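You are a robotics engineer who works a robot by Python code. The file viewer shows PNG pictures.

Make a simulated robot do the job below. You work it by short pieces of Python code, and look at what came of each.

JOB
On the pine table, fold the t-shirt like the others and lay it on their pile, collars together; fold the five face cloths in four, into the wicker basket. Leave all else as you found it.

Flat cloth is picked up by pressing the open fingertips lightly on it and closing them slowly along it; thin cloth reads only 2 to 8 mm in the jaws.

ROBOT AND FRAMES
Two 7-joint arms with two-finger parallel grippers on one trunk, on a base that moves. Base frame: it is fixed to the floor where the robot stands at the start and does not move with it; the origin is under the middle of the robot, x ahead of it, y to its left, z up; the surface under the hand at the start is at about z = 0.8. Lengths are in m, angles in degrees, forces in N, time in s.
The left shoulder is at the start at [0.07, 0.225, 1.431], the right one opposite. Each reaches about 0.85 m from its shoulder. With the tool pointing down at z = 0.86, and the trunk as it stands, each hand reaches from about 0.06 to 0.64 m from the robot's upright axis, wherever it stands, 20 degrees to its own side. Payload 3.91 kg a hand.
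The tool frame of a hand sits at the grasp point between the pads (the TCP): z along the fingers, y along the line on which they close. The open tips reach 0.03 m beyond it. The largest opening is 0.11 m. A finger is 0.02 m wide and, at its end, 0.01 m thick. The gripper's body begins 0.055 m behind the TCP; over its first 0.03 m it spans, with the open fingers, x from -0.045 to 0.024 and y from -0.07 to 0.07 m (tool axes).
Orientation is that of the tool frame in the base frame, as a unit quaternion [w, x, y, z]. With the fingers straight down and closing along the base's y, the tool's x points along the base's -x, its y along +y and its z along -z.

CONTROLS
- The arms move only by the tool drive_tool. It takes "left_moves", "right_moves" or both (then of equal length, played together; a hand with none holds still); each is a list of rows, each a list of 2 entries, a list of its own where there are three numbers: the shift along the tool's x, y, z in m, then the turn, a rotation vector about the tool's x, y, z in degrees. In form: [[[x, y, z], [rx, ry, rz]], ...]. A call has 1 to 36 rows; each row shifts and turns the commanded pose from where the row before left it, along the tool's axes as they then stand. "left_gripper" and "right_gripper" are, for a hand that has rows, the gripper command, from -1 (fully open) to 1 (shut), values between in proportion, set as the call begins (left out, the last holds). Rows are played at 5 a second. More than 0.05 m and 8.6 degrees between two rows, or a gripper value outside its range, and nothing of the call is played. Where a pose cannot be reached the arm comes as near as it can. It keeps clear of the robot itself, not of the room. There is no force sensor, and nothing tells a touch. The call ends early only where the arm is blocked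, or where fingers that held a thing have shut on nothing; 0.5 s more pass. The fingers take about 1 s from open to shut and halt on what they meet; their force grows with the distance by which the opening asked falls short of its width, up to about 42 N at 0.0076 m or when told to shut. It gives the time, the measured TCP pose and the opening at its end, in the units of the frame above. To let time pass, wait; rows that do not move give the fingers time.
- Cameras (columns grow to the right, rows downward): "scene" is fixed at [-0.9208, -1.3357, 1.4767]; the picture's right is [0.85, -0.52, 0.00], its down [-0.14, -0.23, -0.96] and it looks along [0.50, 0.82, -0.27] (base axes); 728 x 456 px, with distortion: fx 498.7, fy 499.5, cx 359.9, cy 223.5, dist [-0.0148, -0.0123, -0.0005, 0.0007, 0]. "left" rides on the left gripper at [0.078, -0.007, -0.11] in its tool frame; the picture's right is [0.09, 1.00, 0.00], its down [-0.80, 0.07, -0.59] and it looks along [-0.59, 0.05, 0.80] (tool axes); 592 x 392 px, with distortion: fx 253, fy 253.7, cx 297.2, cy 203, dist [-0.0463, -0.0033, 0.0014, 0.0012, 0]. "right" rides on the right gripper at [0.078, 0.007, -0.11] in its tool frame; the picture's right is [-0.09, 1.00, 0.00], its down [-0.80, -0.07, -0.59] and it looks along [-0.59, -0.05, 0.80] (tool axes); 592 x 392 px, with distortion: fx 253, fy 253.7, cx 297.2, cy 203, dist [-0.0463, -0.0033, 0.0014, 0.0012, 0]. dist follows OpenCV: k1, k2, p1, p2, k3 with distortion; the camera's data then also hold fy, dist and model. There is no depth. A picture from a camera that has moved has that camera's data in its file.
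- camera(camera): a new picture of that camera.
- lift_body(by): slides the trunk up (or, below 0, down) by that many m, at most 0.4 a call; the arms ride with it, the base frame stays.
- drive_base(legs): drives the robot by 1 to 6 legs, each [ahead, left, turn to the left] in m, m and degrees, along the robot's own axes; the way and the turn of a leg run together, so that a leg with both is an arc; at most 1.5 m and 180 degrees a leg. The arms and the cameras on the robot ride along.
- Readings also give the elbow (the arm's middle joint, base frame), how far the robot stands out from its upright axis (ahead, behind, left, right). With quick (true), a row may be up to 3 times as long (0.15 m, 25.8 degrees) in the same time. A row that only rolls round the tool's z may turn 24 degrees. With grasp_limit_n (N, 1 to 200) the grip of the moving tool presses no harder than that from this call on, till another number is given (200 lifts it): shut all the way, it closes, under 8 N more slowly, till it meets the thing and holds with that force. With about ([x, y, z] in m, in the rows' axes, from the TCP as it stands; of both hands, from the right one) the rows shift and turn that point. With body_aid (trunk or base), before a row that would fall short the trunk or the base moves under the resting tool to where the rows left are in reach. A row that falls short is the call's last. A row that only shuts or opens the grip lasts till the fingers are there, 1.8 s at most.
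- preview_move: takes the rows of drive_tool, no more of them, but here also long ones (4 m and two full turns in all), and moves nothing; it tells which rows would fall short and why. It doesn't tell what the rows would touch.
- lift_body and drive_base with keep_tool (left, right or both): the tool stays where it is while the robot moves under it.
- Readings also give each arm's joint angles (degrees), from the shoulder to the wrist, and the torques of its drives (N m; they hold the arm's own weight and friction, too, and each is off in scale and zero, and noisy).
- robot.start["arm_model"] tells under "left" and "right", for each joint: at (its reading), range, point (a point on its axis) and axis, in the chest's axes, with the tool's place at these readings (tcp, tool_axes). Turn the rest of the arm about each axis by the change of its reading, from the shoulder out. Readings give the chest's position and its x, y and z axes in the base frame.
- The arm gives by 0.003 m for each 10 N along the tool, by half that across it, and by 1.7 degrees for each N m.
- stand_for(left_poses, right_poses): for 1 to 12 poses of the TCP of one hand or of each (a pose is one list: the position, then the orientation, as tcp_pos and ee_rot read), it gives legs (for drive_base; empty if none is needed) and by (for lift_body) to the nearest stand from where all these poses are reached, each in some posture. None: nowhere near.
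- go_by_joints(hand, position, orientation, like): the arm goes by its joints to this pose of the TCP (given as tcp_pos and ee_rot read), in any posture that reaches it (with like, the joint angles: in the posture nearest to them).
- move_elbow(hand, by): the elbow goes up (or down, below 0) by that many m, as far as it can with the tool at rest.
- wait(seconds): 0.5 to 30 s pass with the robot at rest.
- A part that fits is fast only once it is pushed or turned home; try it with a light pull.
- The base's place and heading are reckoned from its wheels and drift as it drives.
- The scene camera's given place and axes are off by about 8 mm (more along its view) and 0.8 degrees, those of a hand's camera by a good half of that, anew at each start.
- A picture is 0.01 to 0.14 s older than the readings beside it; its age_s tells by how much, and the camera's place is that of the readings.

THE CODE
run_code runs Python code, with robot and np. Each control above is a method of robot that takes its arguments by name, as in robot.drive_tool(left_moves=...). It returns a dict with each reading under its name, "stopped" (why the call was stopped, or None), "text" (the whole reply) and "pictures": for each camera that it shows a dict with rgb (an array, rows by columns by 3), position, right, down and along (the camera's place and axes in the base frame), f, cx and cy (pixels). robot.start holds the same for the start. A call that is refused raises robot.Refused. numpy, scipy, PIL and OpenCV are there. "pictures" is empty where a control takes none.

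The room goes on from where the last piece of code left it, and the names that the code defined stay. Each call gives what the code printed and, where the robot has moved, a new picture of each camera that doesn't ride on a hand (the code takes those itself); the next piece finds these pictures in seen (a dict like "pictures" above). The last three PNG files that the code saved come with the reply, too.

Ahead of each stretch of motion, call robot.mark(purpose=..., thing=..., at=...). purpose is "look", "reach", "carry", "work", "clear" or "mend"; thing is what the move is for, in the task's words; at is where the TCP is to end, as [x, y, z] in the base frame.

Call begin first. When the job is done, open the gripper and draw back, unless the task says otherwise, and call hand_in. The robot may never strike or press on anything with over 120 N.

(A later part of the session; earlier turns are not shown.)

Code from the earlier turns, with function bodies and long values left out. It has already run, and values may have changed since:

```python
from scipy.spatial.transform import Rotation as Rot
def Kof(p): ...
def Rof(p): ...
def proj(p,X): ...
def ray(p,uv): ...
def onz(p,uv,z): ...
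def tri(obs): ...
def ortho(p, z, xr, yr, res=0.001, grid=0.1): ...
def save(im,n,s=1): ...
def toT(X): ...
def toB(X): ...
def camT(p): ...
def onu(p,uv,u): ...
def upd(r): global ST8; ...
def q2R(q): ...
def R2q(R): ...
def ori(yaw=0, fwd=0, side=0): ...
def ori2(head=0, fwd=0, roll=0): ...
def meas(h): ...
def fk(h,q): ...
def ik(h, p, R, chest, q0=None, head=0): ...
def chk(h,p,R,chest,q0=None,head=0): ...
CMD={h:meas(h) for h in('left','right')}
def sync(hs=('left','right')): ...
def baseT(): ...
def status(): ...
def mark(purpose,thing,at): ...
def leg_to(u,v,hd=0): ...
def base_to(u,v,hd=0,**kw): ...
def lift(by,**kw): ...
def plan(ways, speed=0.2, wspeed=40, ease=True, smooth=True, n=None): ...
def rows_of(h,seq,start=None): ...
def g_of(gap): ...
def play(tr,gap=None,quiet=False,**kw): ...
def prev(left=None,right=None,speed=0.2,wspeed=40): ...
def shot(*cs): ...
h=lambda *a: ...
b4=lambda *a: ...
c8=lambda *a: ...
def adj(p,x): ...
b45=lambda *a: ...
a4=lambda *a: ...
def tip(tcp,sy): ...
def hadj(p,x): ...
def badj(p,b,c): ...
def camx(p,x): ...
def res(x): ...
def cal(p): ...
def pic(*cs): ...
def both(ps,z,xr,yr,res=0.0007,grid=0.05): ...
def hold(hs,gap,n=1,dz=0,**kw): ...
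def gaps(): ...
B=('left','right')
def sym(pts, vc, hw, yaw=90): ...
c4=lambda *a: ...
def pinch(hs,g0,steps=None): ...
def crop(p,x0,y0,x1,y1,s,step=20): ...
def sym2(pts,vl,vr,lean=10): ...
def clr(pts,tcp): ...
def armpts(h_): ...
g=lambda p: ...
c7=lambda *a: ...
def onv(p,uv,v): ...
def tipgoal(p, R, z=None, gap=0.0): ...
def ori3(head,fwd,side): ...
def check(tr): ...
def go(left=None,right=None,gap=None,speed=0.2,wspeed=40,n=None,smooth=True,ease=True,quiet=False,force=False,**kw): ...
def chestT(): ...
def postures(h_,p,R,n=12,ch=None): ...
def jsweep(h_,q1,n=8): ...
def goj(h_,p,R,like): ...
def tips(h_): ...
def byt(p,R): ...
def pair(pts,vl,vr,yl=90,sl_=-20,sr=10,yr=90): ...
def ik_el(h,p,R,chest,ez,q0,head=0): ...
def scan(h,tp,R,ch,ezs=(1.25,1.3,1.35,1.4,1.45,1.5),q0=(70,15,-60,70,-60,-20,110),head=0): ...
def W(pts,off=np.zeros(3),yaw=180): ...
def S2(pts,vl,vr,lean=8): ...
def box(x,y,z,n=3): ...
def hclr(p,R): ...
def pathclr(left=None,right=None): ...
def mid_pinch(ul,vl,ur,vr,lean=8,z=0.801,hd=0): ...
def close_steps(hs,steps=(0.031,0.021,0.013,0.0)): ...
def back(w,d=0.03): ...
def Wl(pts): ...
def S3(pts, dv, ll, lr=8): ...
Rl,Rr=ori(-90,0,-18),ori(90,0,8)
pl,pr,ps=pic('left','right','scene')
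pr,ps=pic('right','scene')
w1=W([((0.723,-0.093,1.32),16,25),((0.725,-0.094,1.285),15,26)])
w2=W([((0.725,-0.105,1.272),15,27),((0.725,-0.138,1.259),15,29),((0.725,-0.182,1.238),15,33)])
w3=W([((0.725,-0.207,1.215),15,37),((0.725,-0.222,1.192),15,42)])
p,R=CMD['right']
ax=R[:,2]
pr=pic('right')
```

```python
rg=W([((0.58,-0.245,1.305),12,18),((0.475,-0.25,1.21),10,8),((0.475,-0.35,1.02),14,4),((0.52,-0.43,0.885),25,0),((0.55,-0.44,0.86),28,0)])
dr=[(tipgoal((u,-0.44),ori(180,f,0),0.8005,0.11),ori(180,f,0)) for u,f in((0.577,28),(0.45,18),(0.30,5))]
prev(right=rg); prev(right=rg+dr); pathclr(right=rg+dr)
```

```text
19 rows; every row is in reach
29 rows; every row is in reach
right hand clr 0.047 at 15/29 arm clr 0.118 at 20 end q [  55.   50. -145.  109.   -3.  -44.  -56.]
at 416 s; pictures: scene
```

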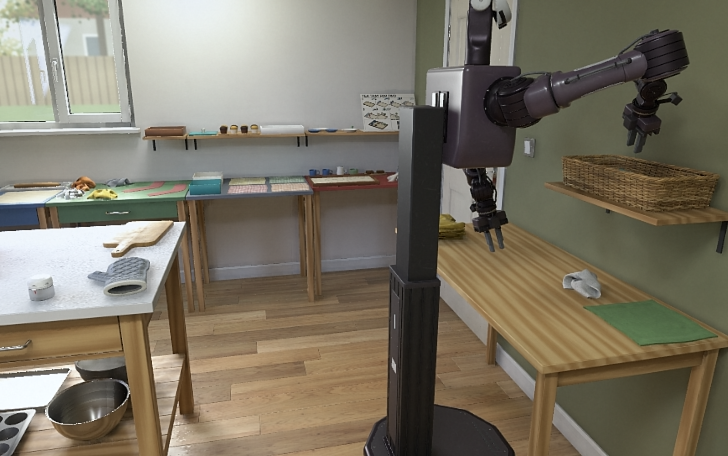

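```python
mark('reach','green face cloth',dr[0][0])
go(right=rg,gap=0.11,speed=0.2)
print(clr(*armpts('right')))
pr,ps=pic('right','scene')
save(ortho(pr,0.802,(0.45,0.85),(-0.65,-0.15),0.0005,0.05),'o.png'); save(pr['rgb'],'r.png',2)
pathclr(right=dr)
```

```text
t 420.2 stopped None base [ 0.143 -0.195  0.9  ] chest z 1.4317
  left [ 0.3922 -0.0172  0.9385] d [-0.  -2.2 -0. ] ang 0.2 gap 0.026 q [42.6, 67.8, -108.6, 126.3, -12.3, -45.5, 19.3] tq [5.97, 5.31, 4.04, 6.27, 0.69, 0.09, -0.03] elb [0.29 0.3  1.33]
  right [ 0.5354 -0.442   0.8858] d [-0.5 -2.  -0.7] ang 0.4 gap 0.11 q [58.8, 57.1, -122.6, 104.0, -3.6, -42.0, -70.1] tq [7.97, 5.81, 5.79, 4.04, 0.96, -0.17, 0.04] elb [ 0.37 -0.66  1.33]
[0.151 0.148 0.15  0.155]
right hand clr 0.070 at 0/11 arm clr 0.131 at 2 end q [  44.   57. -131.  109.   -4.  -44.  -65.]
at 420 s; pictures: scene, o.png, r.png
```

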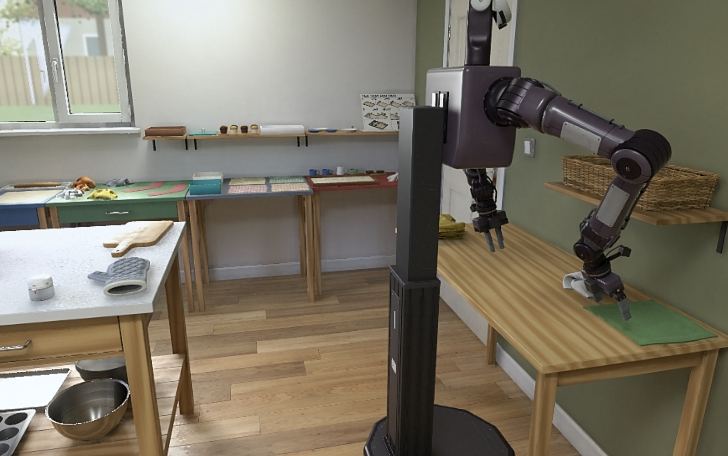

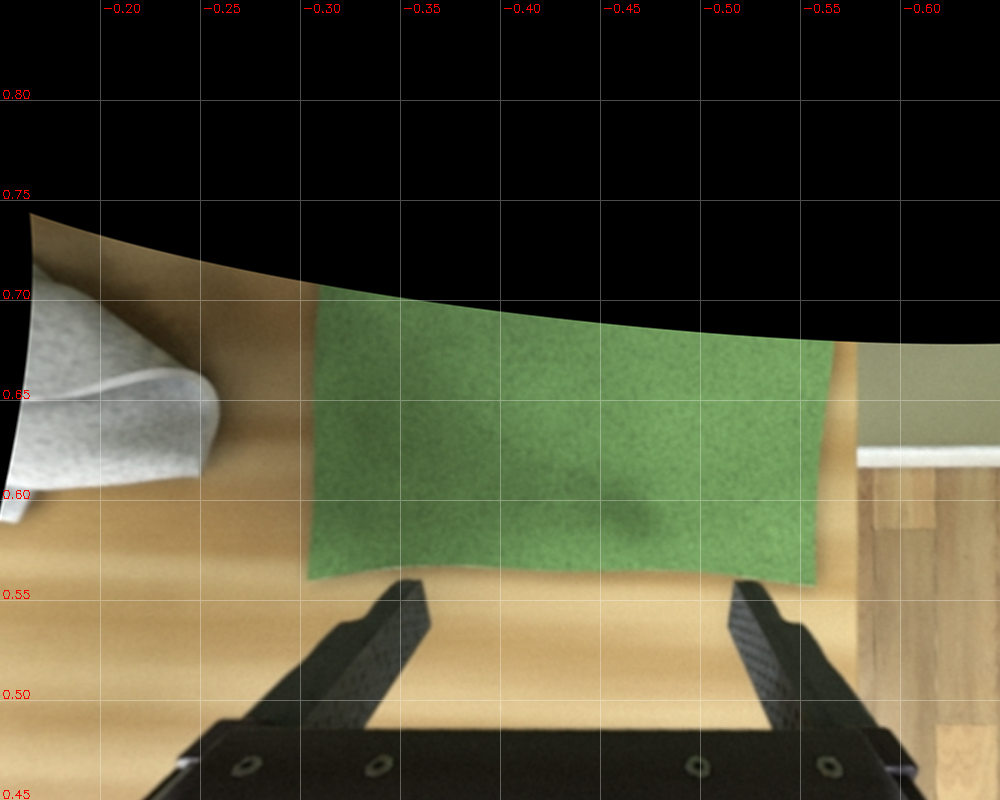

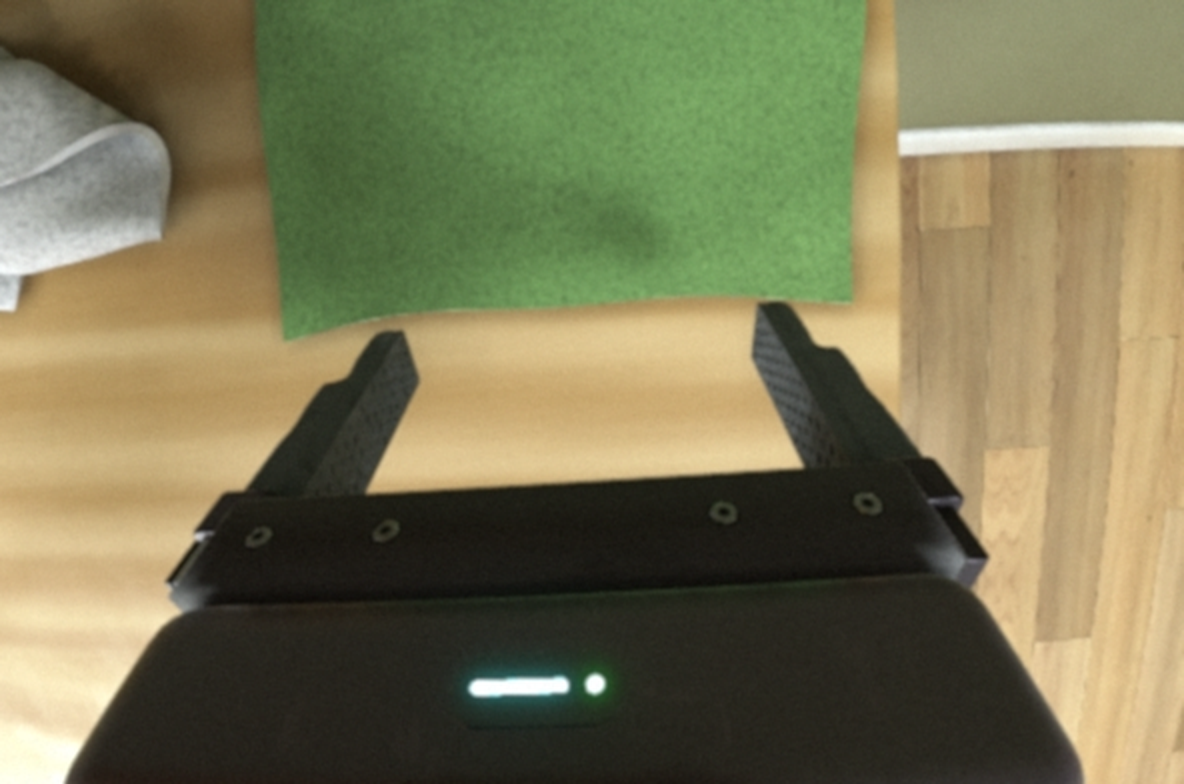

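```python
dr=[(tipgoal((u,v),ori(180,f,0),0.8008,0.11),ori(180,f,0)) for u,v,f in((0.59,-0.434,28),(0.50,-0.43,22),(0.40,-0.425,15),(0.30,-0.42,8))]
go(right=[(dr[0][0]+[-0.002,0,0.02],dr[0][1]),dr[0]],speed=0.08)
print(clr(*armpts('right')))
mark('work','green face cloth',dr[-1][0])
go(right=dr[1:],speed=0.12)
pr,ps=pic('right','scene')
save(pr['rgb'],'r.png',2); save(crop(ps,470,230,728,390,5),'s.png')
```

```text
t 421.6 stopped None base [ 0.143 -0.195  0.9  ] chest z 1.4318
  left [ 0.3911 -0.0165  0.9383] d [-1.1 -1.5 -0.2] ang 0.2 gap 0.026 q [42.6, 67.8, -108.6, 126.2, -12.3, -45.5, 19.3] tq [6.54, 4.57, 4.53, 5.95, 0.52, 0.19, 0.05] elb [0.29 0.3  1.33]
  right [ 0.5756 -0.4354  0.8348] d [-0.3 -1.4  2.8] ang 0.1 gap 0.11 q [54.3, 46.7, -119.6, 87.7, -4.5, -35.9, -66.9] tq [7.44, 4.03, 4.88, 1.68, 0.29, 0.19, 0.11] elb [ 0.39 -0.62  1.3 ]
[0.122 0.122 0.146 0.172]
t 424.3 stopped None base [ 0.143 -0.195  0.9  ] chest z 1.4328
  left [ 0.392  -0.0167  0.9381] d [-0.2 -1.7 -0.4] ang 0.2 gap 0.026 q [42.6, 67.6, -108.5, 125.9, -12.4, -45.3, 19.3] tq [6.68, 5.02, 4.28, 6.38, 0.55, 0.1, 0.02] elb [0.29 0.3  1.33]
  right [ 0.2976 -0.421   0.8343] d [ 1.8 -1.   2.4] ang 0.4 gap 0.11 q [36.9, 57.4, -125.1, 110.2, 3.2, -48.7, -73.7] tq [0.75, 8.06, -1.04, 4.76, -0.53, 0.3, 0.02] elb [ 0.32 -0.66  1.29]
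at 424 s; pictures: scene, r.png, s.png
```

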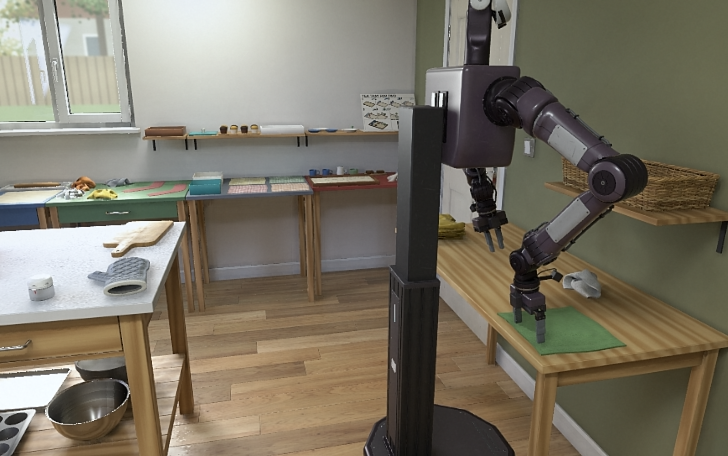

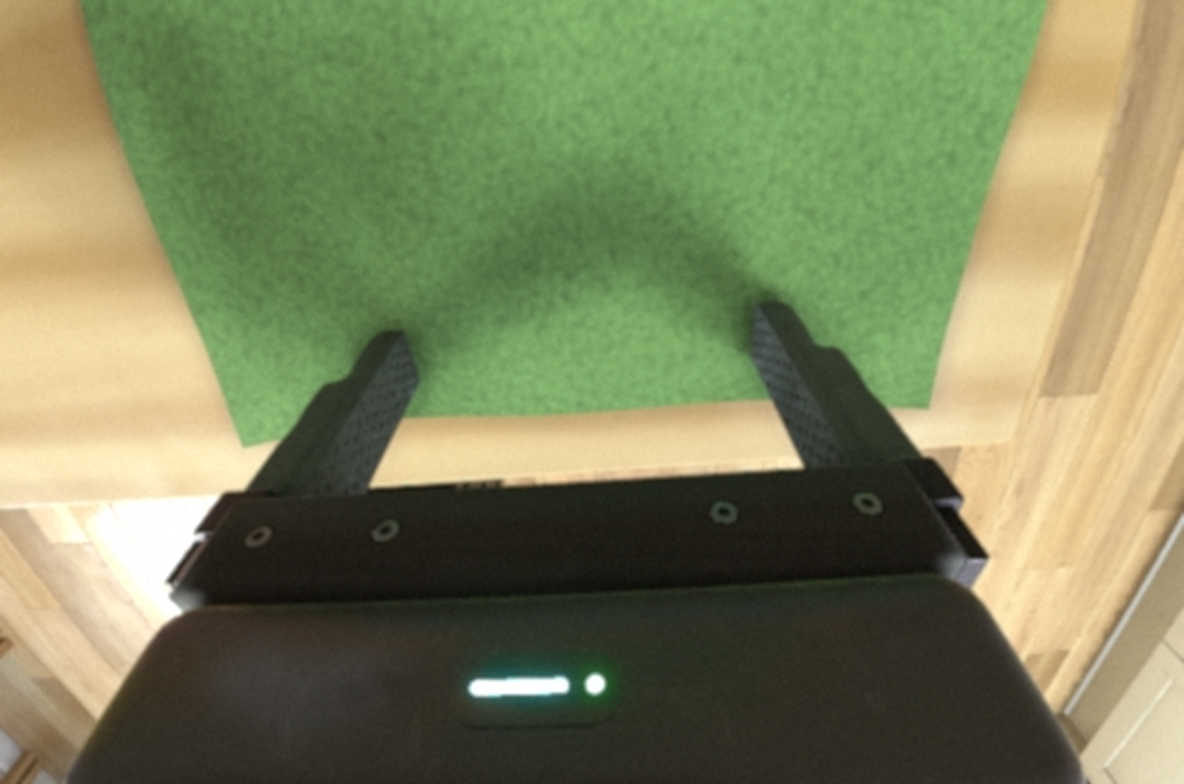

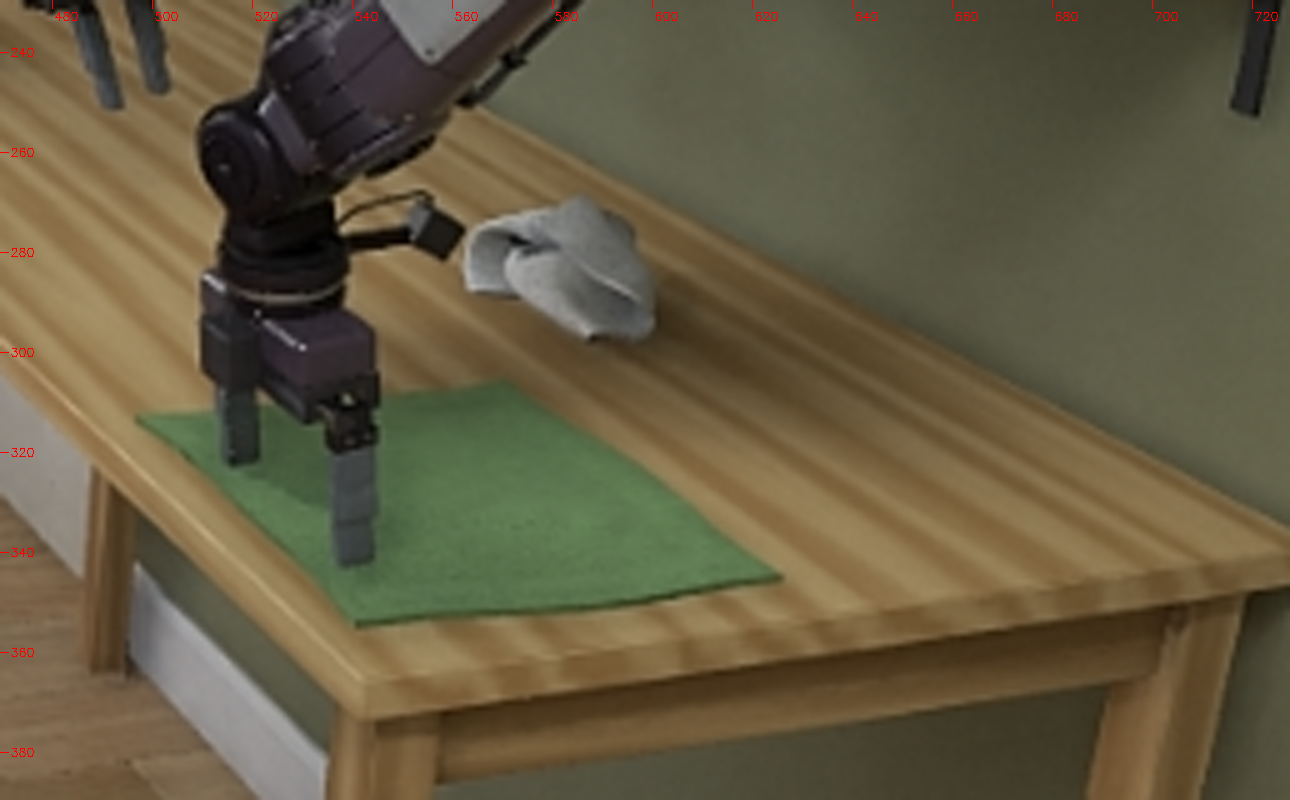

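```python
l0=[byt((0.40,-0.09,0.905),ori(-90,10,-12)),byt((0.40,-0.22,0.89),ori(-90,4,-16)),byt((0.40,-0.333,0.86),ori(-90,0,-18))]
r0=[byt((0.305,-0.425,0.845),ori(176,7,0)),byt((0.35,-0.475,0.87),ori(135,4,4)),byt((0.40,-0.513,0.86),ori(90,0,8))]
prev(left=l0,right=r0); pathclr(l0,r0)
mark('reach','green face cloth',(0.40,-0.42,0.83))
go(left=l0[:1],right=r0[:1],speed=0.15,quiet=True)
go(left=l0[1:],right=r0[1:],gap=0.042,speed=0.2)
print(clr(*armpts('right')),clr(*armpts('left')))
pl,pr,ps=pic('left','right','scene')
a=ortho(pl,0.802,(0.22,0.56),(-0.62,-0.25),0.0005,0.05); b=ortho(pr,0.802,(0.22,0.56),(-0.62,-0.25),0.0005,0.05)
save(np.concatenate([a,b],1),'o.png')
```

```text
14 rows; every row is in reach
left hand clr 0.145 at 13/14 arm clr 0.147 at 12 end q [ 37.   7. -93.  83. -47. -41.  51.]
right hand clr 0.145 at 13/14 arm clr 0.188 at 13 end q [  45.   76. -104.  108.  -32.  -17.   20.]
t 429.6 stopped None base [ 0.143 -0.195  0.9  ] chest z 1.4318
  left [ 0.3993 -0.3258  0.8883] d [-0.7 -2.  -0.2] ang 0.3 gap 0.0418 q [36.6, 8.1, -92.7, 84.5, -46.8, -41.7, 50.4] tq [10.12, -4.07, 6.13, 6.76, 0.51, 0.22, 0.01] elb [0.39 0.05 1.19]
  right [ 0.4    -0.5194  0.8882] d [ 0.  -2.2 -1.5] ang 0.4 gap 0.0418 q [42.0, 76.9, -100.5, 108.2, -32.4, -17.0, 18.9] tq [4.05, 11.17, 5.14, 3.67, 0.18, 0.07, -0.03] elb [ 0.28 -0.71  1.36]
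[0.192 0.191 0.194 0.209] [0.151 0.151 0.193 0.21 ]
at 430 s; pictures: scene, o.png
```

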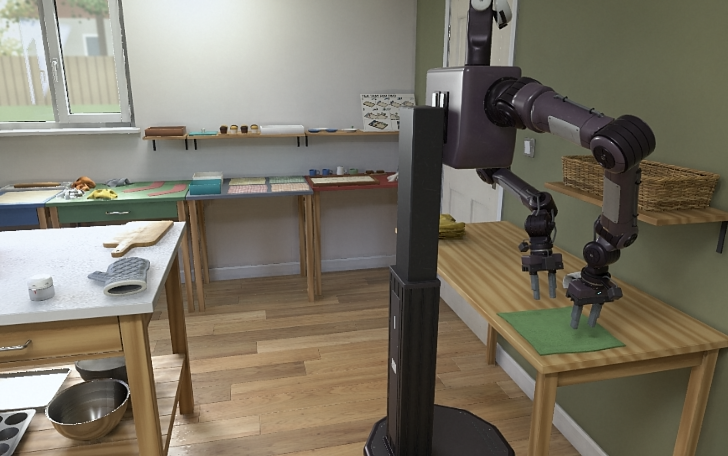

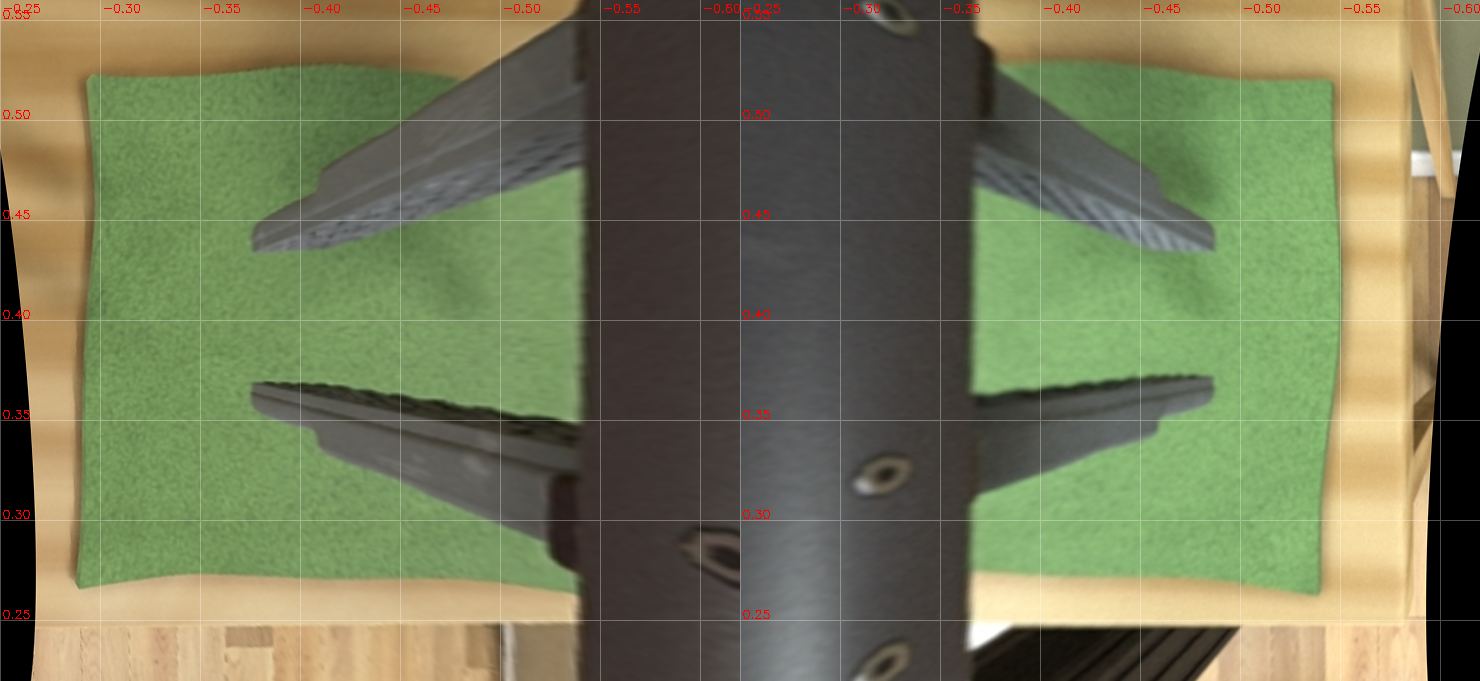

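```python
go(left=[(tipgoal((0.3955,-0.3325),Rl,0.801,0.042),Rl)],right=[(tipgoal((0.3935,-0.5125),Rr,0.801,0.042),Rr)],speed=0.1)
mark('work','green face cloth',(0.38,-0.18,0.85))
close_steps(B)
pl,pr,ps=pic('left','right','scene'); save(np.concatenate([pl['rgb'],pr['rgb']],1),'h.png',1.3)
l1,r1=S3([(0.397,-0.4225,0.88,3),(0.425,-0.37,0.94,8),(0.485,-0.195,0.935,16)],0.09,18)
l2,r2=S3([(0.478,-0.19,0.913,17),(0.45,-0.19,0.903,19),(0.415,-0.19,0.882,23),(0.39,-0.19,0.85,27),(0.378,-0.19,0.82,30)],0.09,18)
prev(left=l1+l2+[back(l2[-1],0.04)],right=r1+r2+[back(r2[-1],0.04)])
```

```text
t 430.7 stopped None base [ 0.143 -0.195  0.9  ] chest z 1.4316
  left [ 0.3953 -0.3251  0.8347] d [-0.2 -1.9  2.1] ang 0.2 gap 0.0418 q [34.3, 5.5, -97.1, 74.2, -37.1, -36.9, 42.9] tq [7.87, -3.88, 3.9, 4.47, -0.04, 0.22, -0.02] elb [0.38 0.04 1.18]
  right [ 0.3933 -0.5189  0.8342] d [-0.2 -2.2  2.1] ang 0.3 gap 0.0418 q [40.4, 69.0, -106.1, 98.1, -24.7, -15.3, 17.5] tq [3.31, 7.58, 3.01, 2.63, 0.12, 0.4, 0.01] elb [ 0.3  -0.69  1.33]
t 434.2 stopped None base [ 0.143 -0.195  0.9  ] chest z 1.4318
  left [ 0.3956 -0.326   0.8346] d [ 0.1 -2.7  2. ] ang 0.3 gap 0.0044 q [34.9, 5.2, -97.9, 74.0, -37.1, -36.3, 43.7] tq [7.83, -3.78, 3.62, 4.65, -0.13, 0.08, 0.05] elb [0.38 0.04 1.18]
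  right [ 0.3936 -0.5175  0.8341] d [ 0.1 -0.9  2. ] ang 0.3 gap 0.0042 q [40.2, 68.9, -106.0, 98.2, -24.5, -15.9, 17.8] tq [3.9, 9.15, 3.42, 1.96, 0.13, -0.06, 0.05] elb [ 0.3  -0.69  1.33]
16 rows; every row is in reach
at 434 s; pictures: scene, h.png
```

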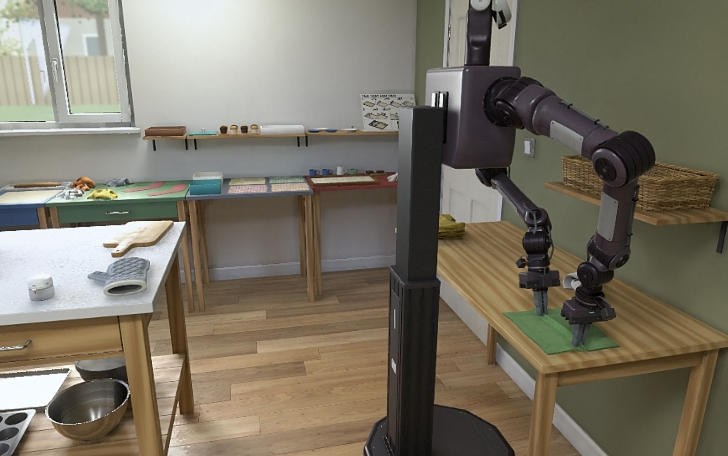

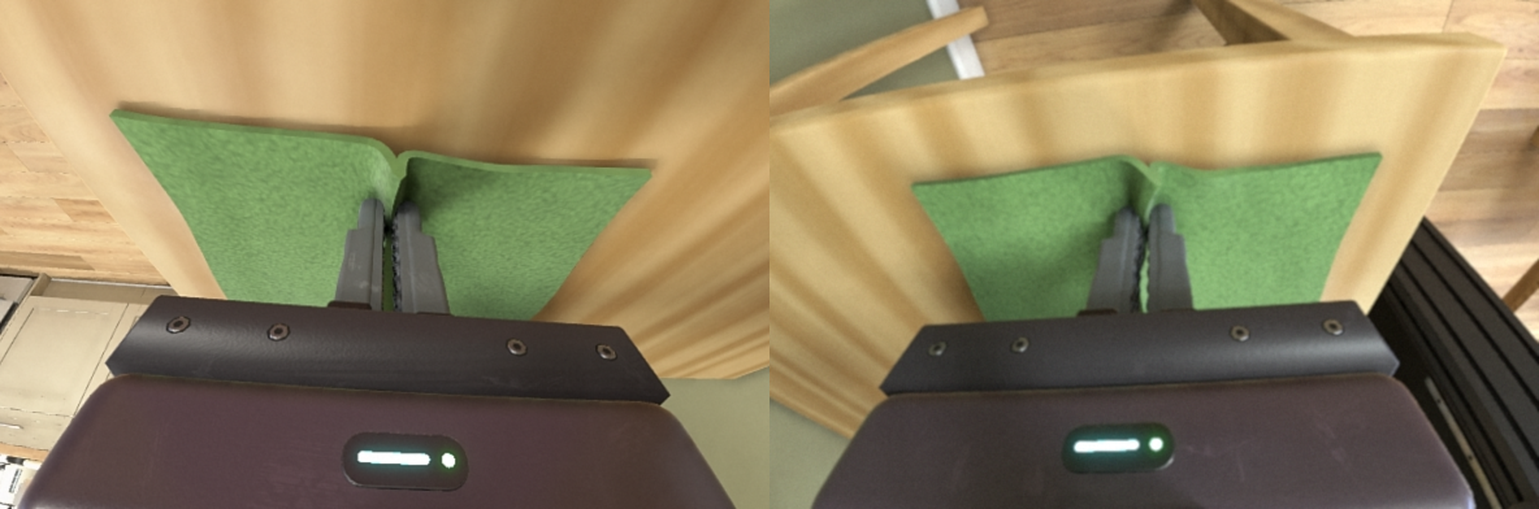

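```python
go(left=l1,right=r1,speed=0.14)
pl,pr,ps=pic('left','right','scene'); save(np.concatenate([pl['rgb'],pr['rgb']],1),'h0.png',1.3)
go(left=l2,right=r2,speed=0.1)
pl,pr,ps=pic('left','right','scene'); save(np.concatenate([pl['rgb'],pr['rgb']],1),'h.png',1.3)
```

```text
t 438.1 stopped None base [ 0.143 -0.195  0.9  ] chest z 1.4325
  left [ 0.4763 -0.0973  0.962 ] d [-0.4 -1.2 -0.4] ang 0.4 gap 0.004 q [42.9, 54.6, -91.9, 118.9, -30.7, -40.1, 34.3] tq [9.23, 4.25, 6.24, 5.09, 0.75, -0.19, -0.02] elb [0.34 0.26 1.29]
  right [ 0.4766 -0.2909  0.963 ] d [-0.1 -1.9 -0.6] ang 0.2 gap 0.0042 q [49.0, 47.1, -94.8, 118.0, -47.5, -49.8, 50.6] tq [8.09, 4.64, 6.72, 5.08, 0.27, -0.37, -0.01] elb [ 0.38 -0.62  1.29]
t 441.0 stopped None base [ 0.143 -0.195  0.9  ] chest z 1.4323
  left [ 0.3633 -0.0934  0.8443] d [ 0.3 -1.5 -0.4] ang 0.5 gap 0.004 q [23.1, 43.9, -117.0, 101.6, 40.5, -38.6, -6.9] tq [4.14, 4.82, 2.07, 6.02, 1.15, -0.03, -0.04] elb [0.29 0.23 1.22]
  right [ 0.3633 -0.2856  0.8449] d [ 0.3 -2.  -0.8] ang 0.2 gap 0.0042 q [41.1, 29.1, -140.2, 101.1, 43.3, -61.5, 7.3] tq [4.15, 2.94, 2.29, 6.33, 0.96, -0.39, 0.0] elb [ 0.38 -0.55  1.22]
at 442 s; pictures: scene, h0.png, h.png
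```

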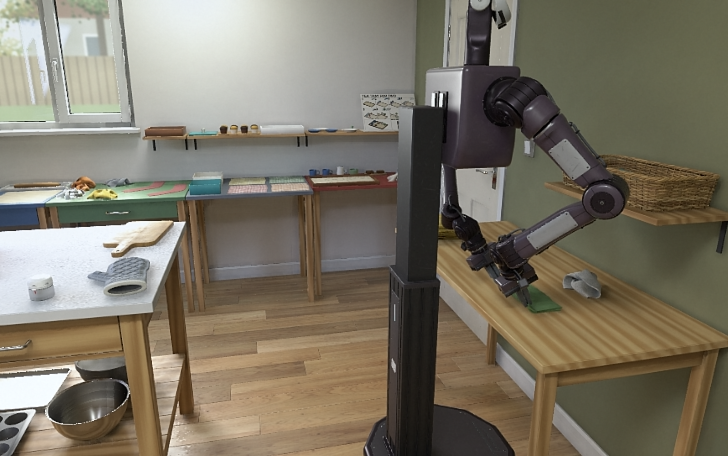

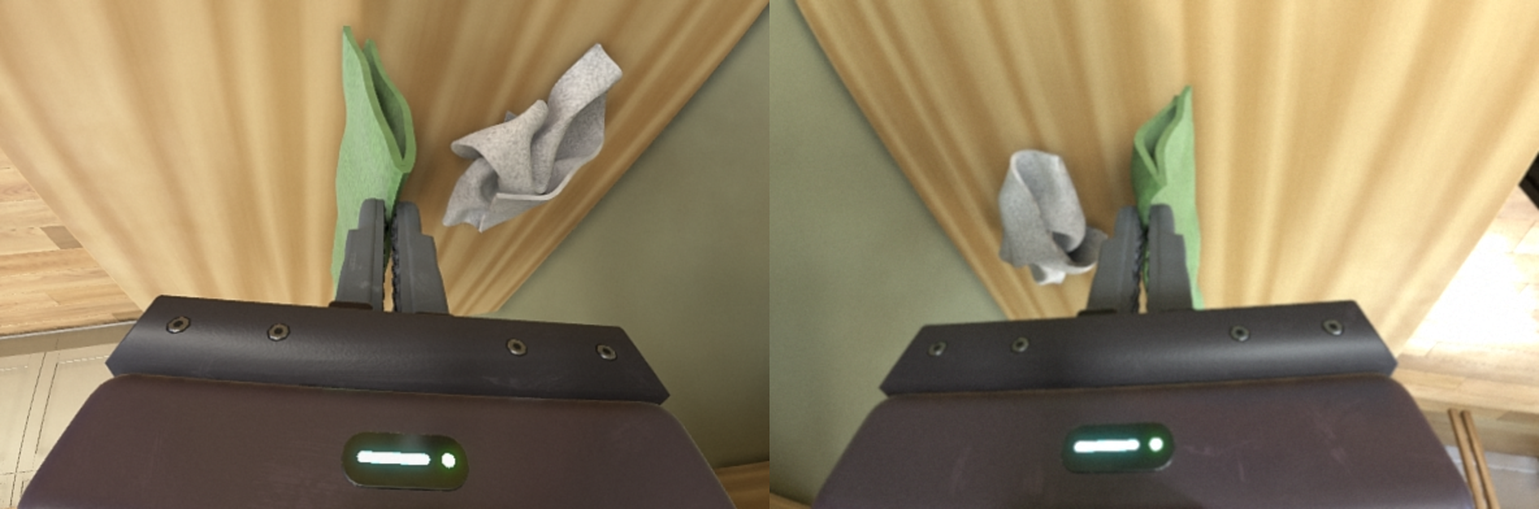

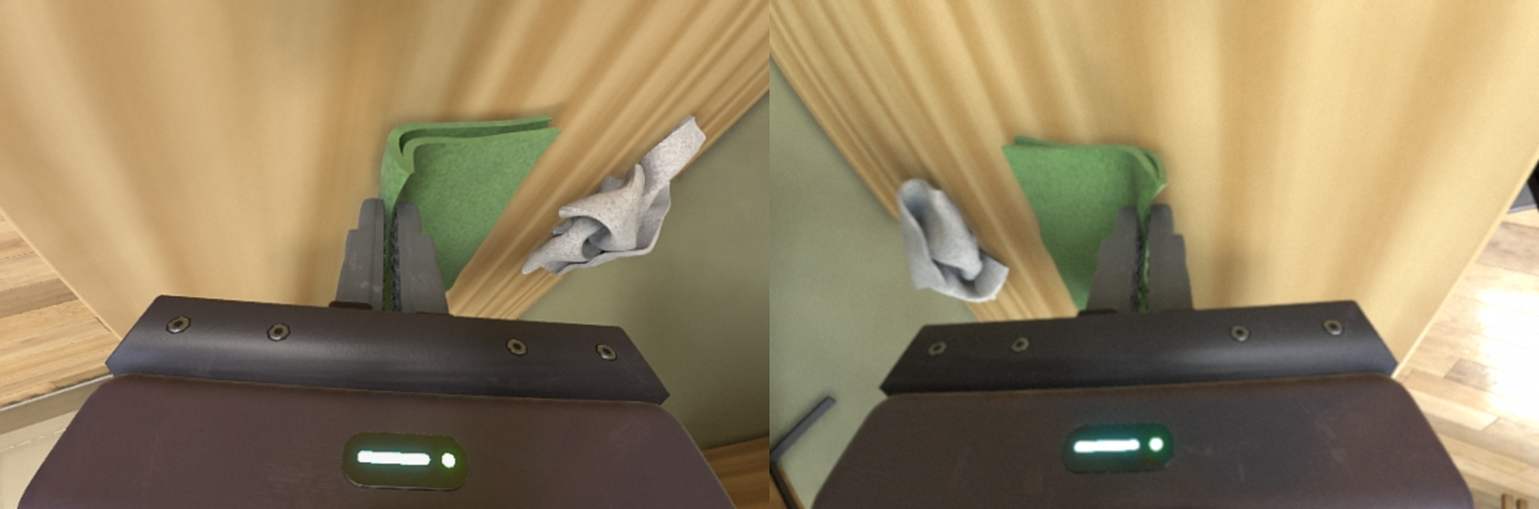

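```python
mark('clear','green face cloth',(0.35,-0.19,0.88))
hold(B,0.026)
go(left=[back(CMD['left'],0.04)],right=[back(CMD['right'],0.04)],speed=0.1,quiet=True)
l1=[byt((0.385,-0.135,0.90),ori(-125,20,-10)),byt((0.425,-0.19,0.875),ori(186,15,0))]
r1=[byt((0.375,-0.35,0.89),ori(90,22,8)),byt((0.40,-0.43,0.91),ori(90,15,8))]
mark('reach','green face cloth',(0.42,-0.19,0.835))
go(left=l1,right=r1,gap={'left':0.05},speed=0.2)
pl,ps=pic('left','scene')
save(ortho(pl,0.805,(0.30,0.56),(-0.38,-0.01),0.0005,0.05),'o.png',1.5)
```

```text
t 448.1 stopped None base [ 0.143 -0.195  0.9  ] chest z 1.432
  left [ 0.4165 -0.1922  0.9038] d [-0.7 -2.2 -0.2] ang 0.3 gap 0.0499 q [24.6, 24.0, -82.0, 101.6, -48.8, -73.3, -44.9] tq [8.57, -1.04, 4.5, 7.58, 0.41, -0.07, 0.04] elb [0.33 0.13 1.18]
  right [ 0.3925 -0.4362  0.9371] d [ 0.2 -2.2 -1.6] ang 0.4 gap 0.0262 q [44.0, 78.4, -111.7, 126.2, -8.3, -38.3, 13.1] tq [2.94, 8.32, 4.24, 6.09, 0.45, 0.04, 0.04] elb [ 0.27 -0.71  1.37]
at 448 s; pictures: scene, o.png
```

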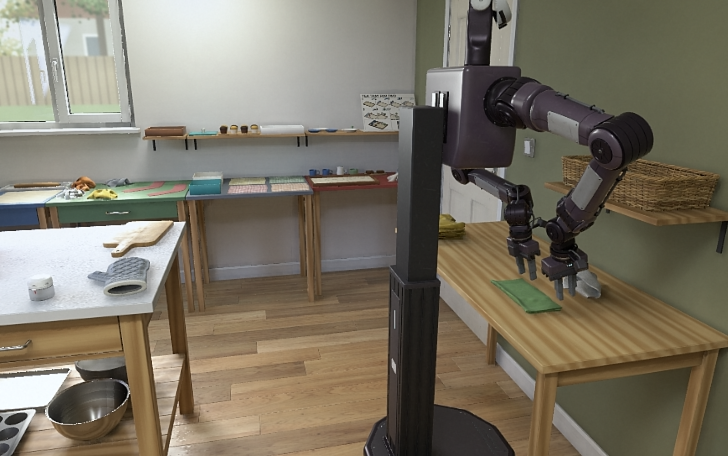

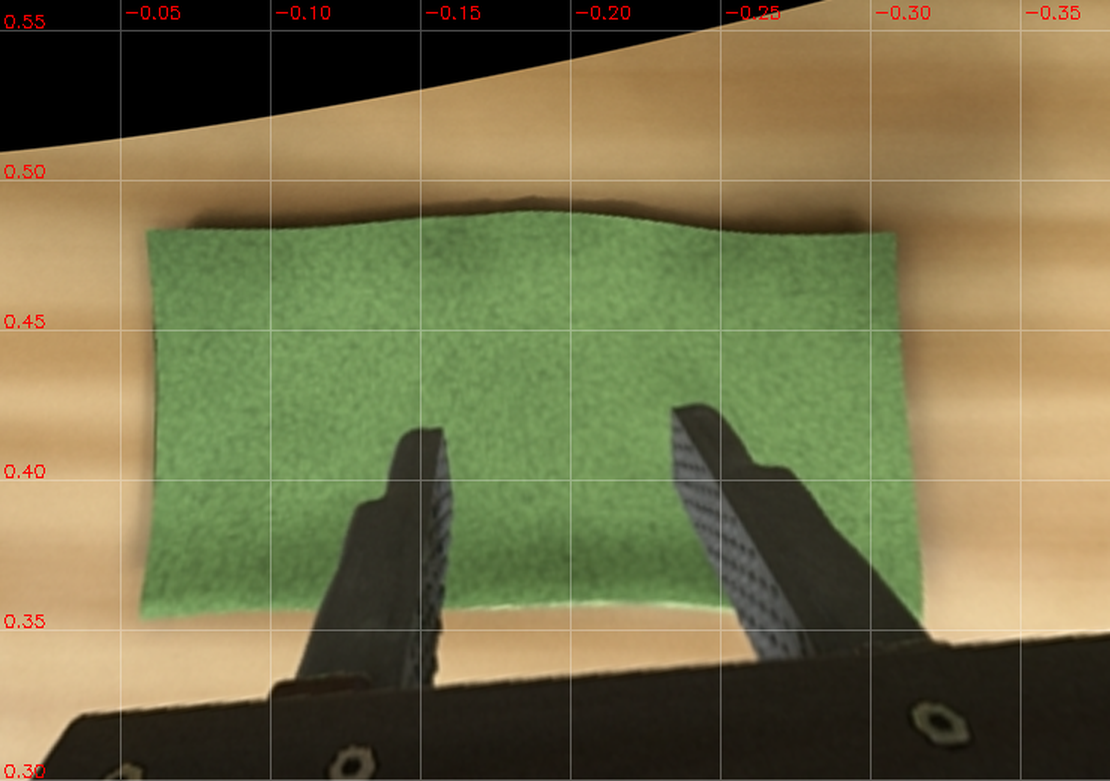

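```python
Rz=lambda a: Rot.from_euler('z',a,degrees=True).as_matrix()
Rg=Rz(7)@ori(180,15,0)
pg=tipgoal((0.427,-0.1845),Rg,0.8032,0.05)
go(left=[(pg,Rg)],speed=0.1)
mark('work','green face cloth',pg)
close_steps(['left'],(0.04,0.029,0.019,0.0))
pl,ps=pic('left','scene'); save(pl['rgb'],'l.png',2); save(crop(ps,470,255,580,330,10),'s.png')
la=Wl([((0.427,-0.186,0.885),15,-3),((0.447,-0.22,0.98),15,-16),((0.47,-0.255,1.15),15,-16),((0.505,-0.29,1.37),20,-19)])
la[0]=byt((0.427,-0.186,0.885),Rz(6)@ori(180,15,-3))
prev(left=la,speed=0.17); pathclr(left=la)
```

```text
t 449.4 stopped None base [ 0.143 -0.195  0.9  ] chest z 1.4322
  left [ 0.4191 -0.1878  0.8372] d [-0.1 -2.4  2.4] ang 0.3 gap 0.0497 q [31.2, 20.5, -96.4, 89.1, -33.3, -64.6, -47.4] tq [7.18, -1.01, 4.17, 4.36, 0.25, 0.18, 0.02] elb [0.36 0.12 1.18]
  right [ 0.3912 -0.4359  0.9376] d [-1.  -1.9 -1.1] ang 0.4 gap 0.0262 q [43.9, 78.4, -111.7, 126.2, -8.2, -38.4, 13.1] tq [3.42, 7.87, 3.86, 5.84, 0.49, 0.2, 0.11] elb [ 0.27 -0.71  1.37]
t 453.1 stopped None base [ 0.143 -0.195  0.9  ] chest z 1.432
  left [ 0.4196 -0.1875  0.8372] d [ 0.3 -2.   2.4] ang 0.5 gap 0.0048 q [31.1, 20.4, -96.4, 89.1, -33.5, -64.8, -47.5] tq [7.34, -1.11, 3.43, 4.76, 0.21, 0.26, 0.05] elb [0.36 0.12 1.18]
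  right [ 0.3918 -0.4359  0.9375] d [-0.4 -1.8 -1.2] ang 0.4 gap 0.0262 q [43.9, 78.4, -111.7, 126.3, -8.3, -38.4, 13.1] tq [3.49, 8.9, 4.16, 6.03, 0.53, 0.1, 0.07] elb [ 0.27 -0.71  1.37]
17 rows; every row is in reach
left hand clr 0.072 at 5/16 arm clr 0.172 at 3 end q [122.  13. -76. 116. -82.  12.  23.]
at 453 s; pictures: scene, l.png, s.png
```

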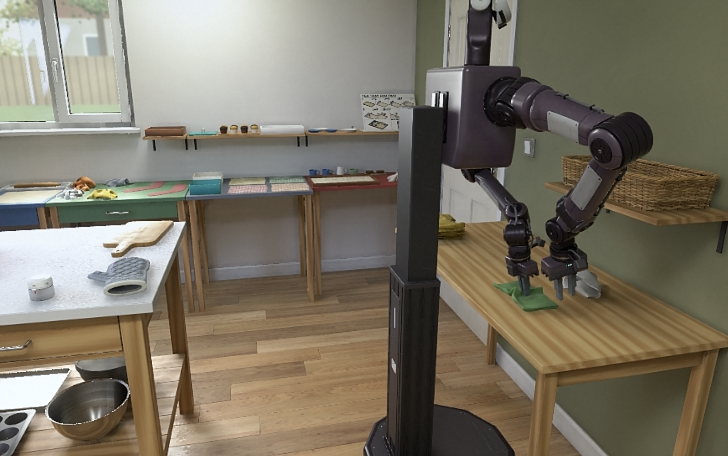

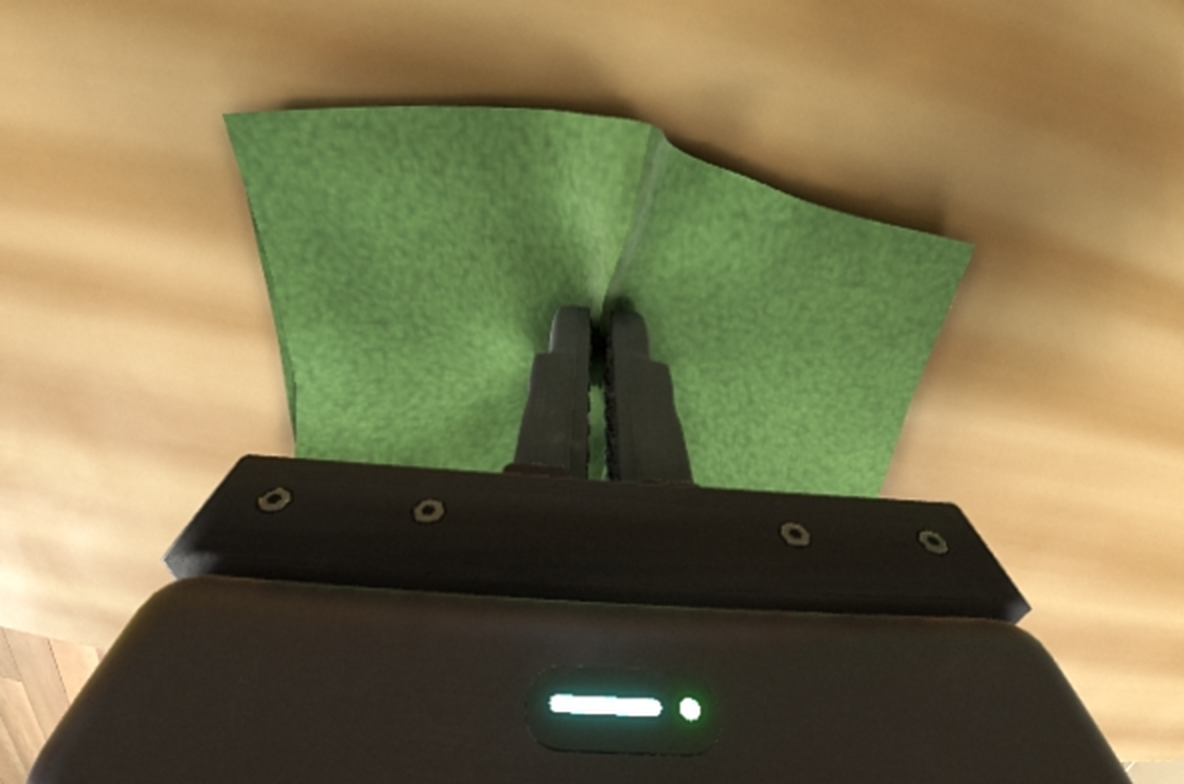

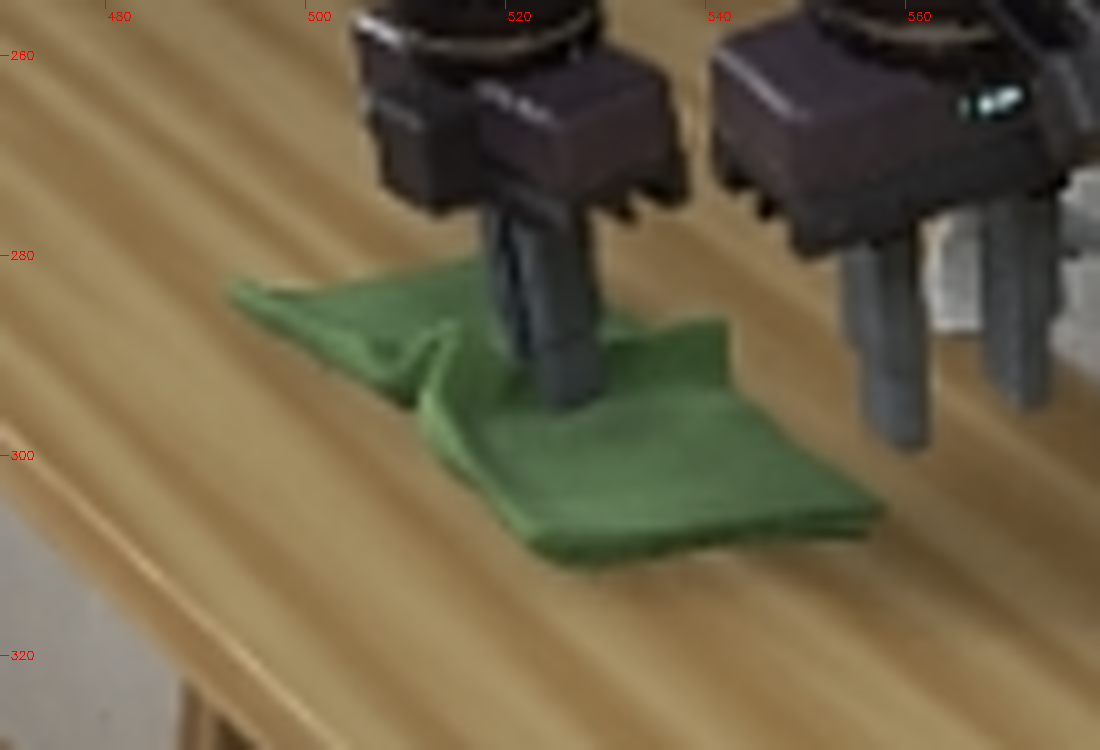

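```python
pl,pr,ps=pic('left','right','scene'); gaps(); status()
save(ortho(pl,0.806,(0.30,0.56),(-0.38,-0.01),0.0005,0.05),'o.png',1.5); save(pr['rgb'],'r.png',2.4); save(crop(pl,230,30,400,230,6),'c.png')
```

```text
t 453.1 stopped None base [ 0.143 -0.195  0.9  ] chest z 1.432
  left [ 0.4196 -0.1875  0.8372] d [ 0.3 -2.   2.4] ang 0.5 gap 0.0048 q [31.1, 20.4, -96.4, 89.1, -33.5, -64.8, -47.5] tq [7.34, -1.11, 3.43, 4.76, 0.21, 0.26, 0.05] elb [0.36 0.12 1.18]
  right [ 0.3918 -0.4359  0.9375] d [-0.4 -1.8 -1.2] ang 0.4 gap 0.0262 q [43.9, 78.4, -111.7, 126.3, -8.3, -38.4, 13.1] tq [3.49, 8.9, 4.16, 6.03, 0.53, 0.1, 0.07] elb [ 0.27 -0.71  1.37]
at 453 s; pictures: o.png, r.png, c.png
```

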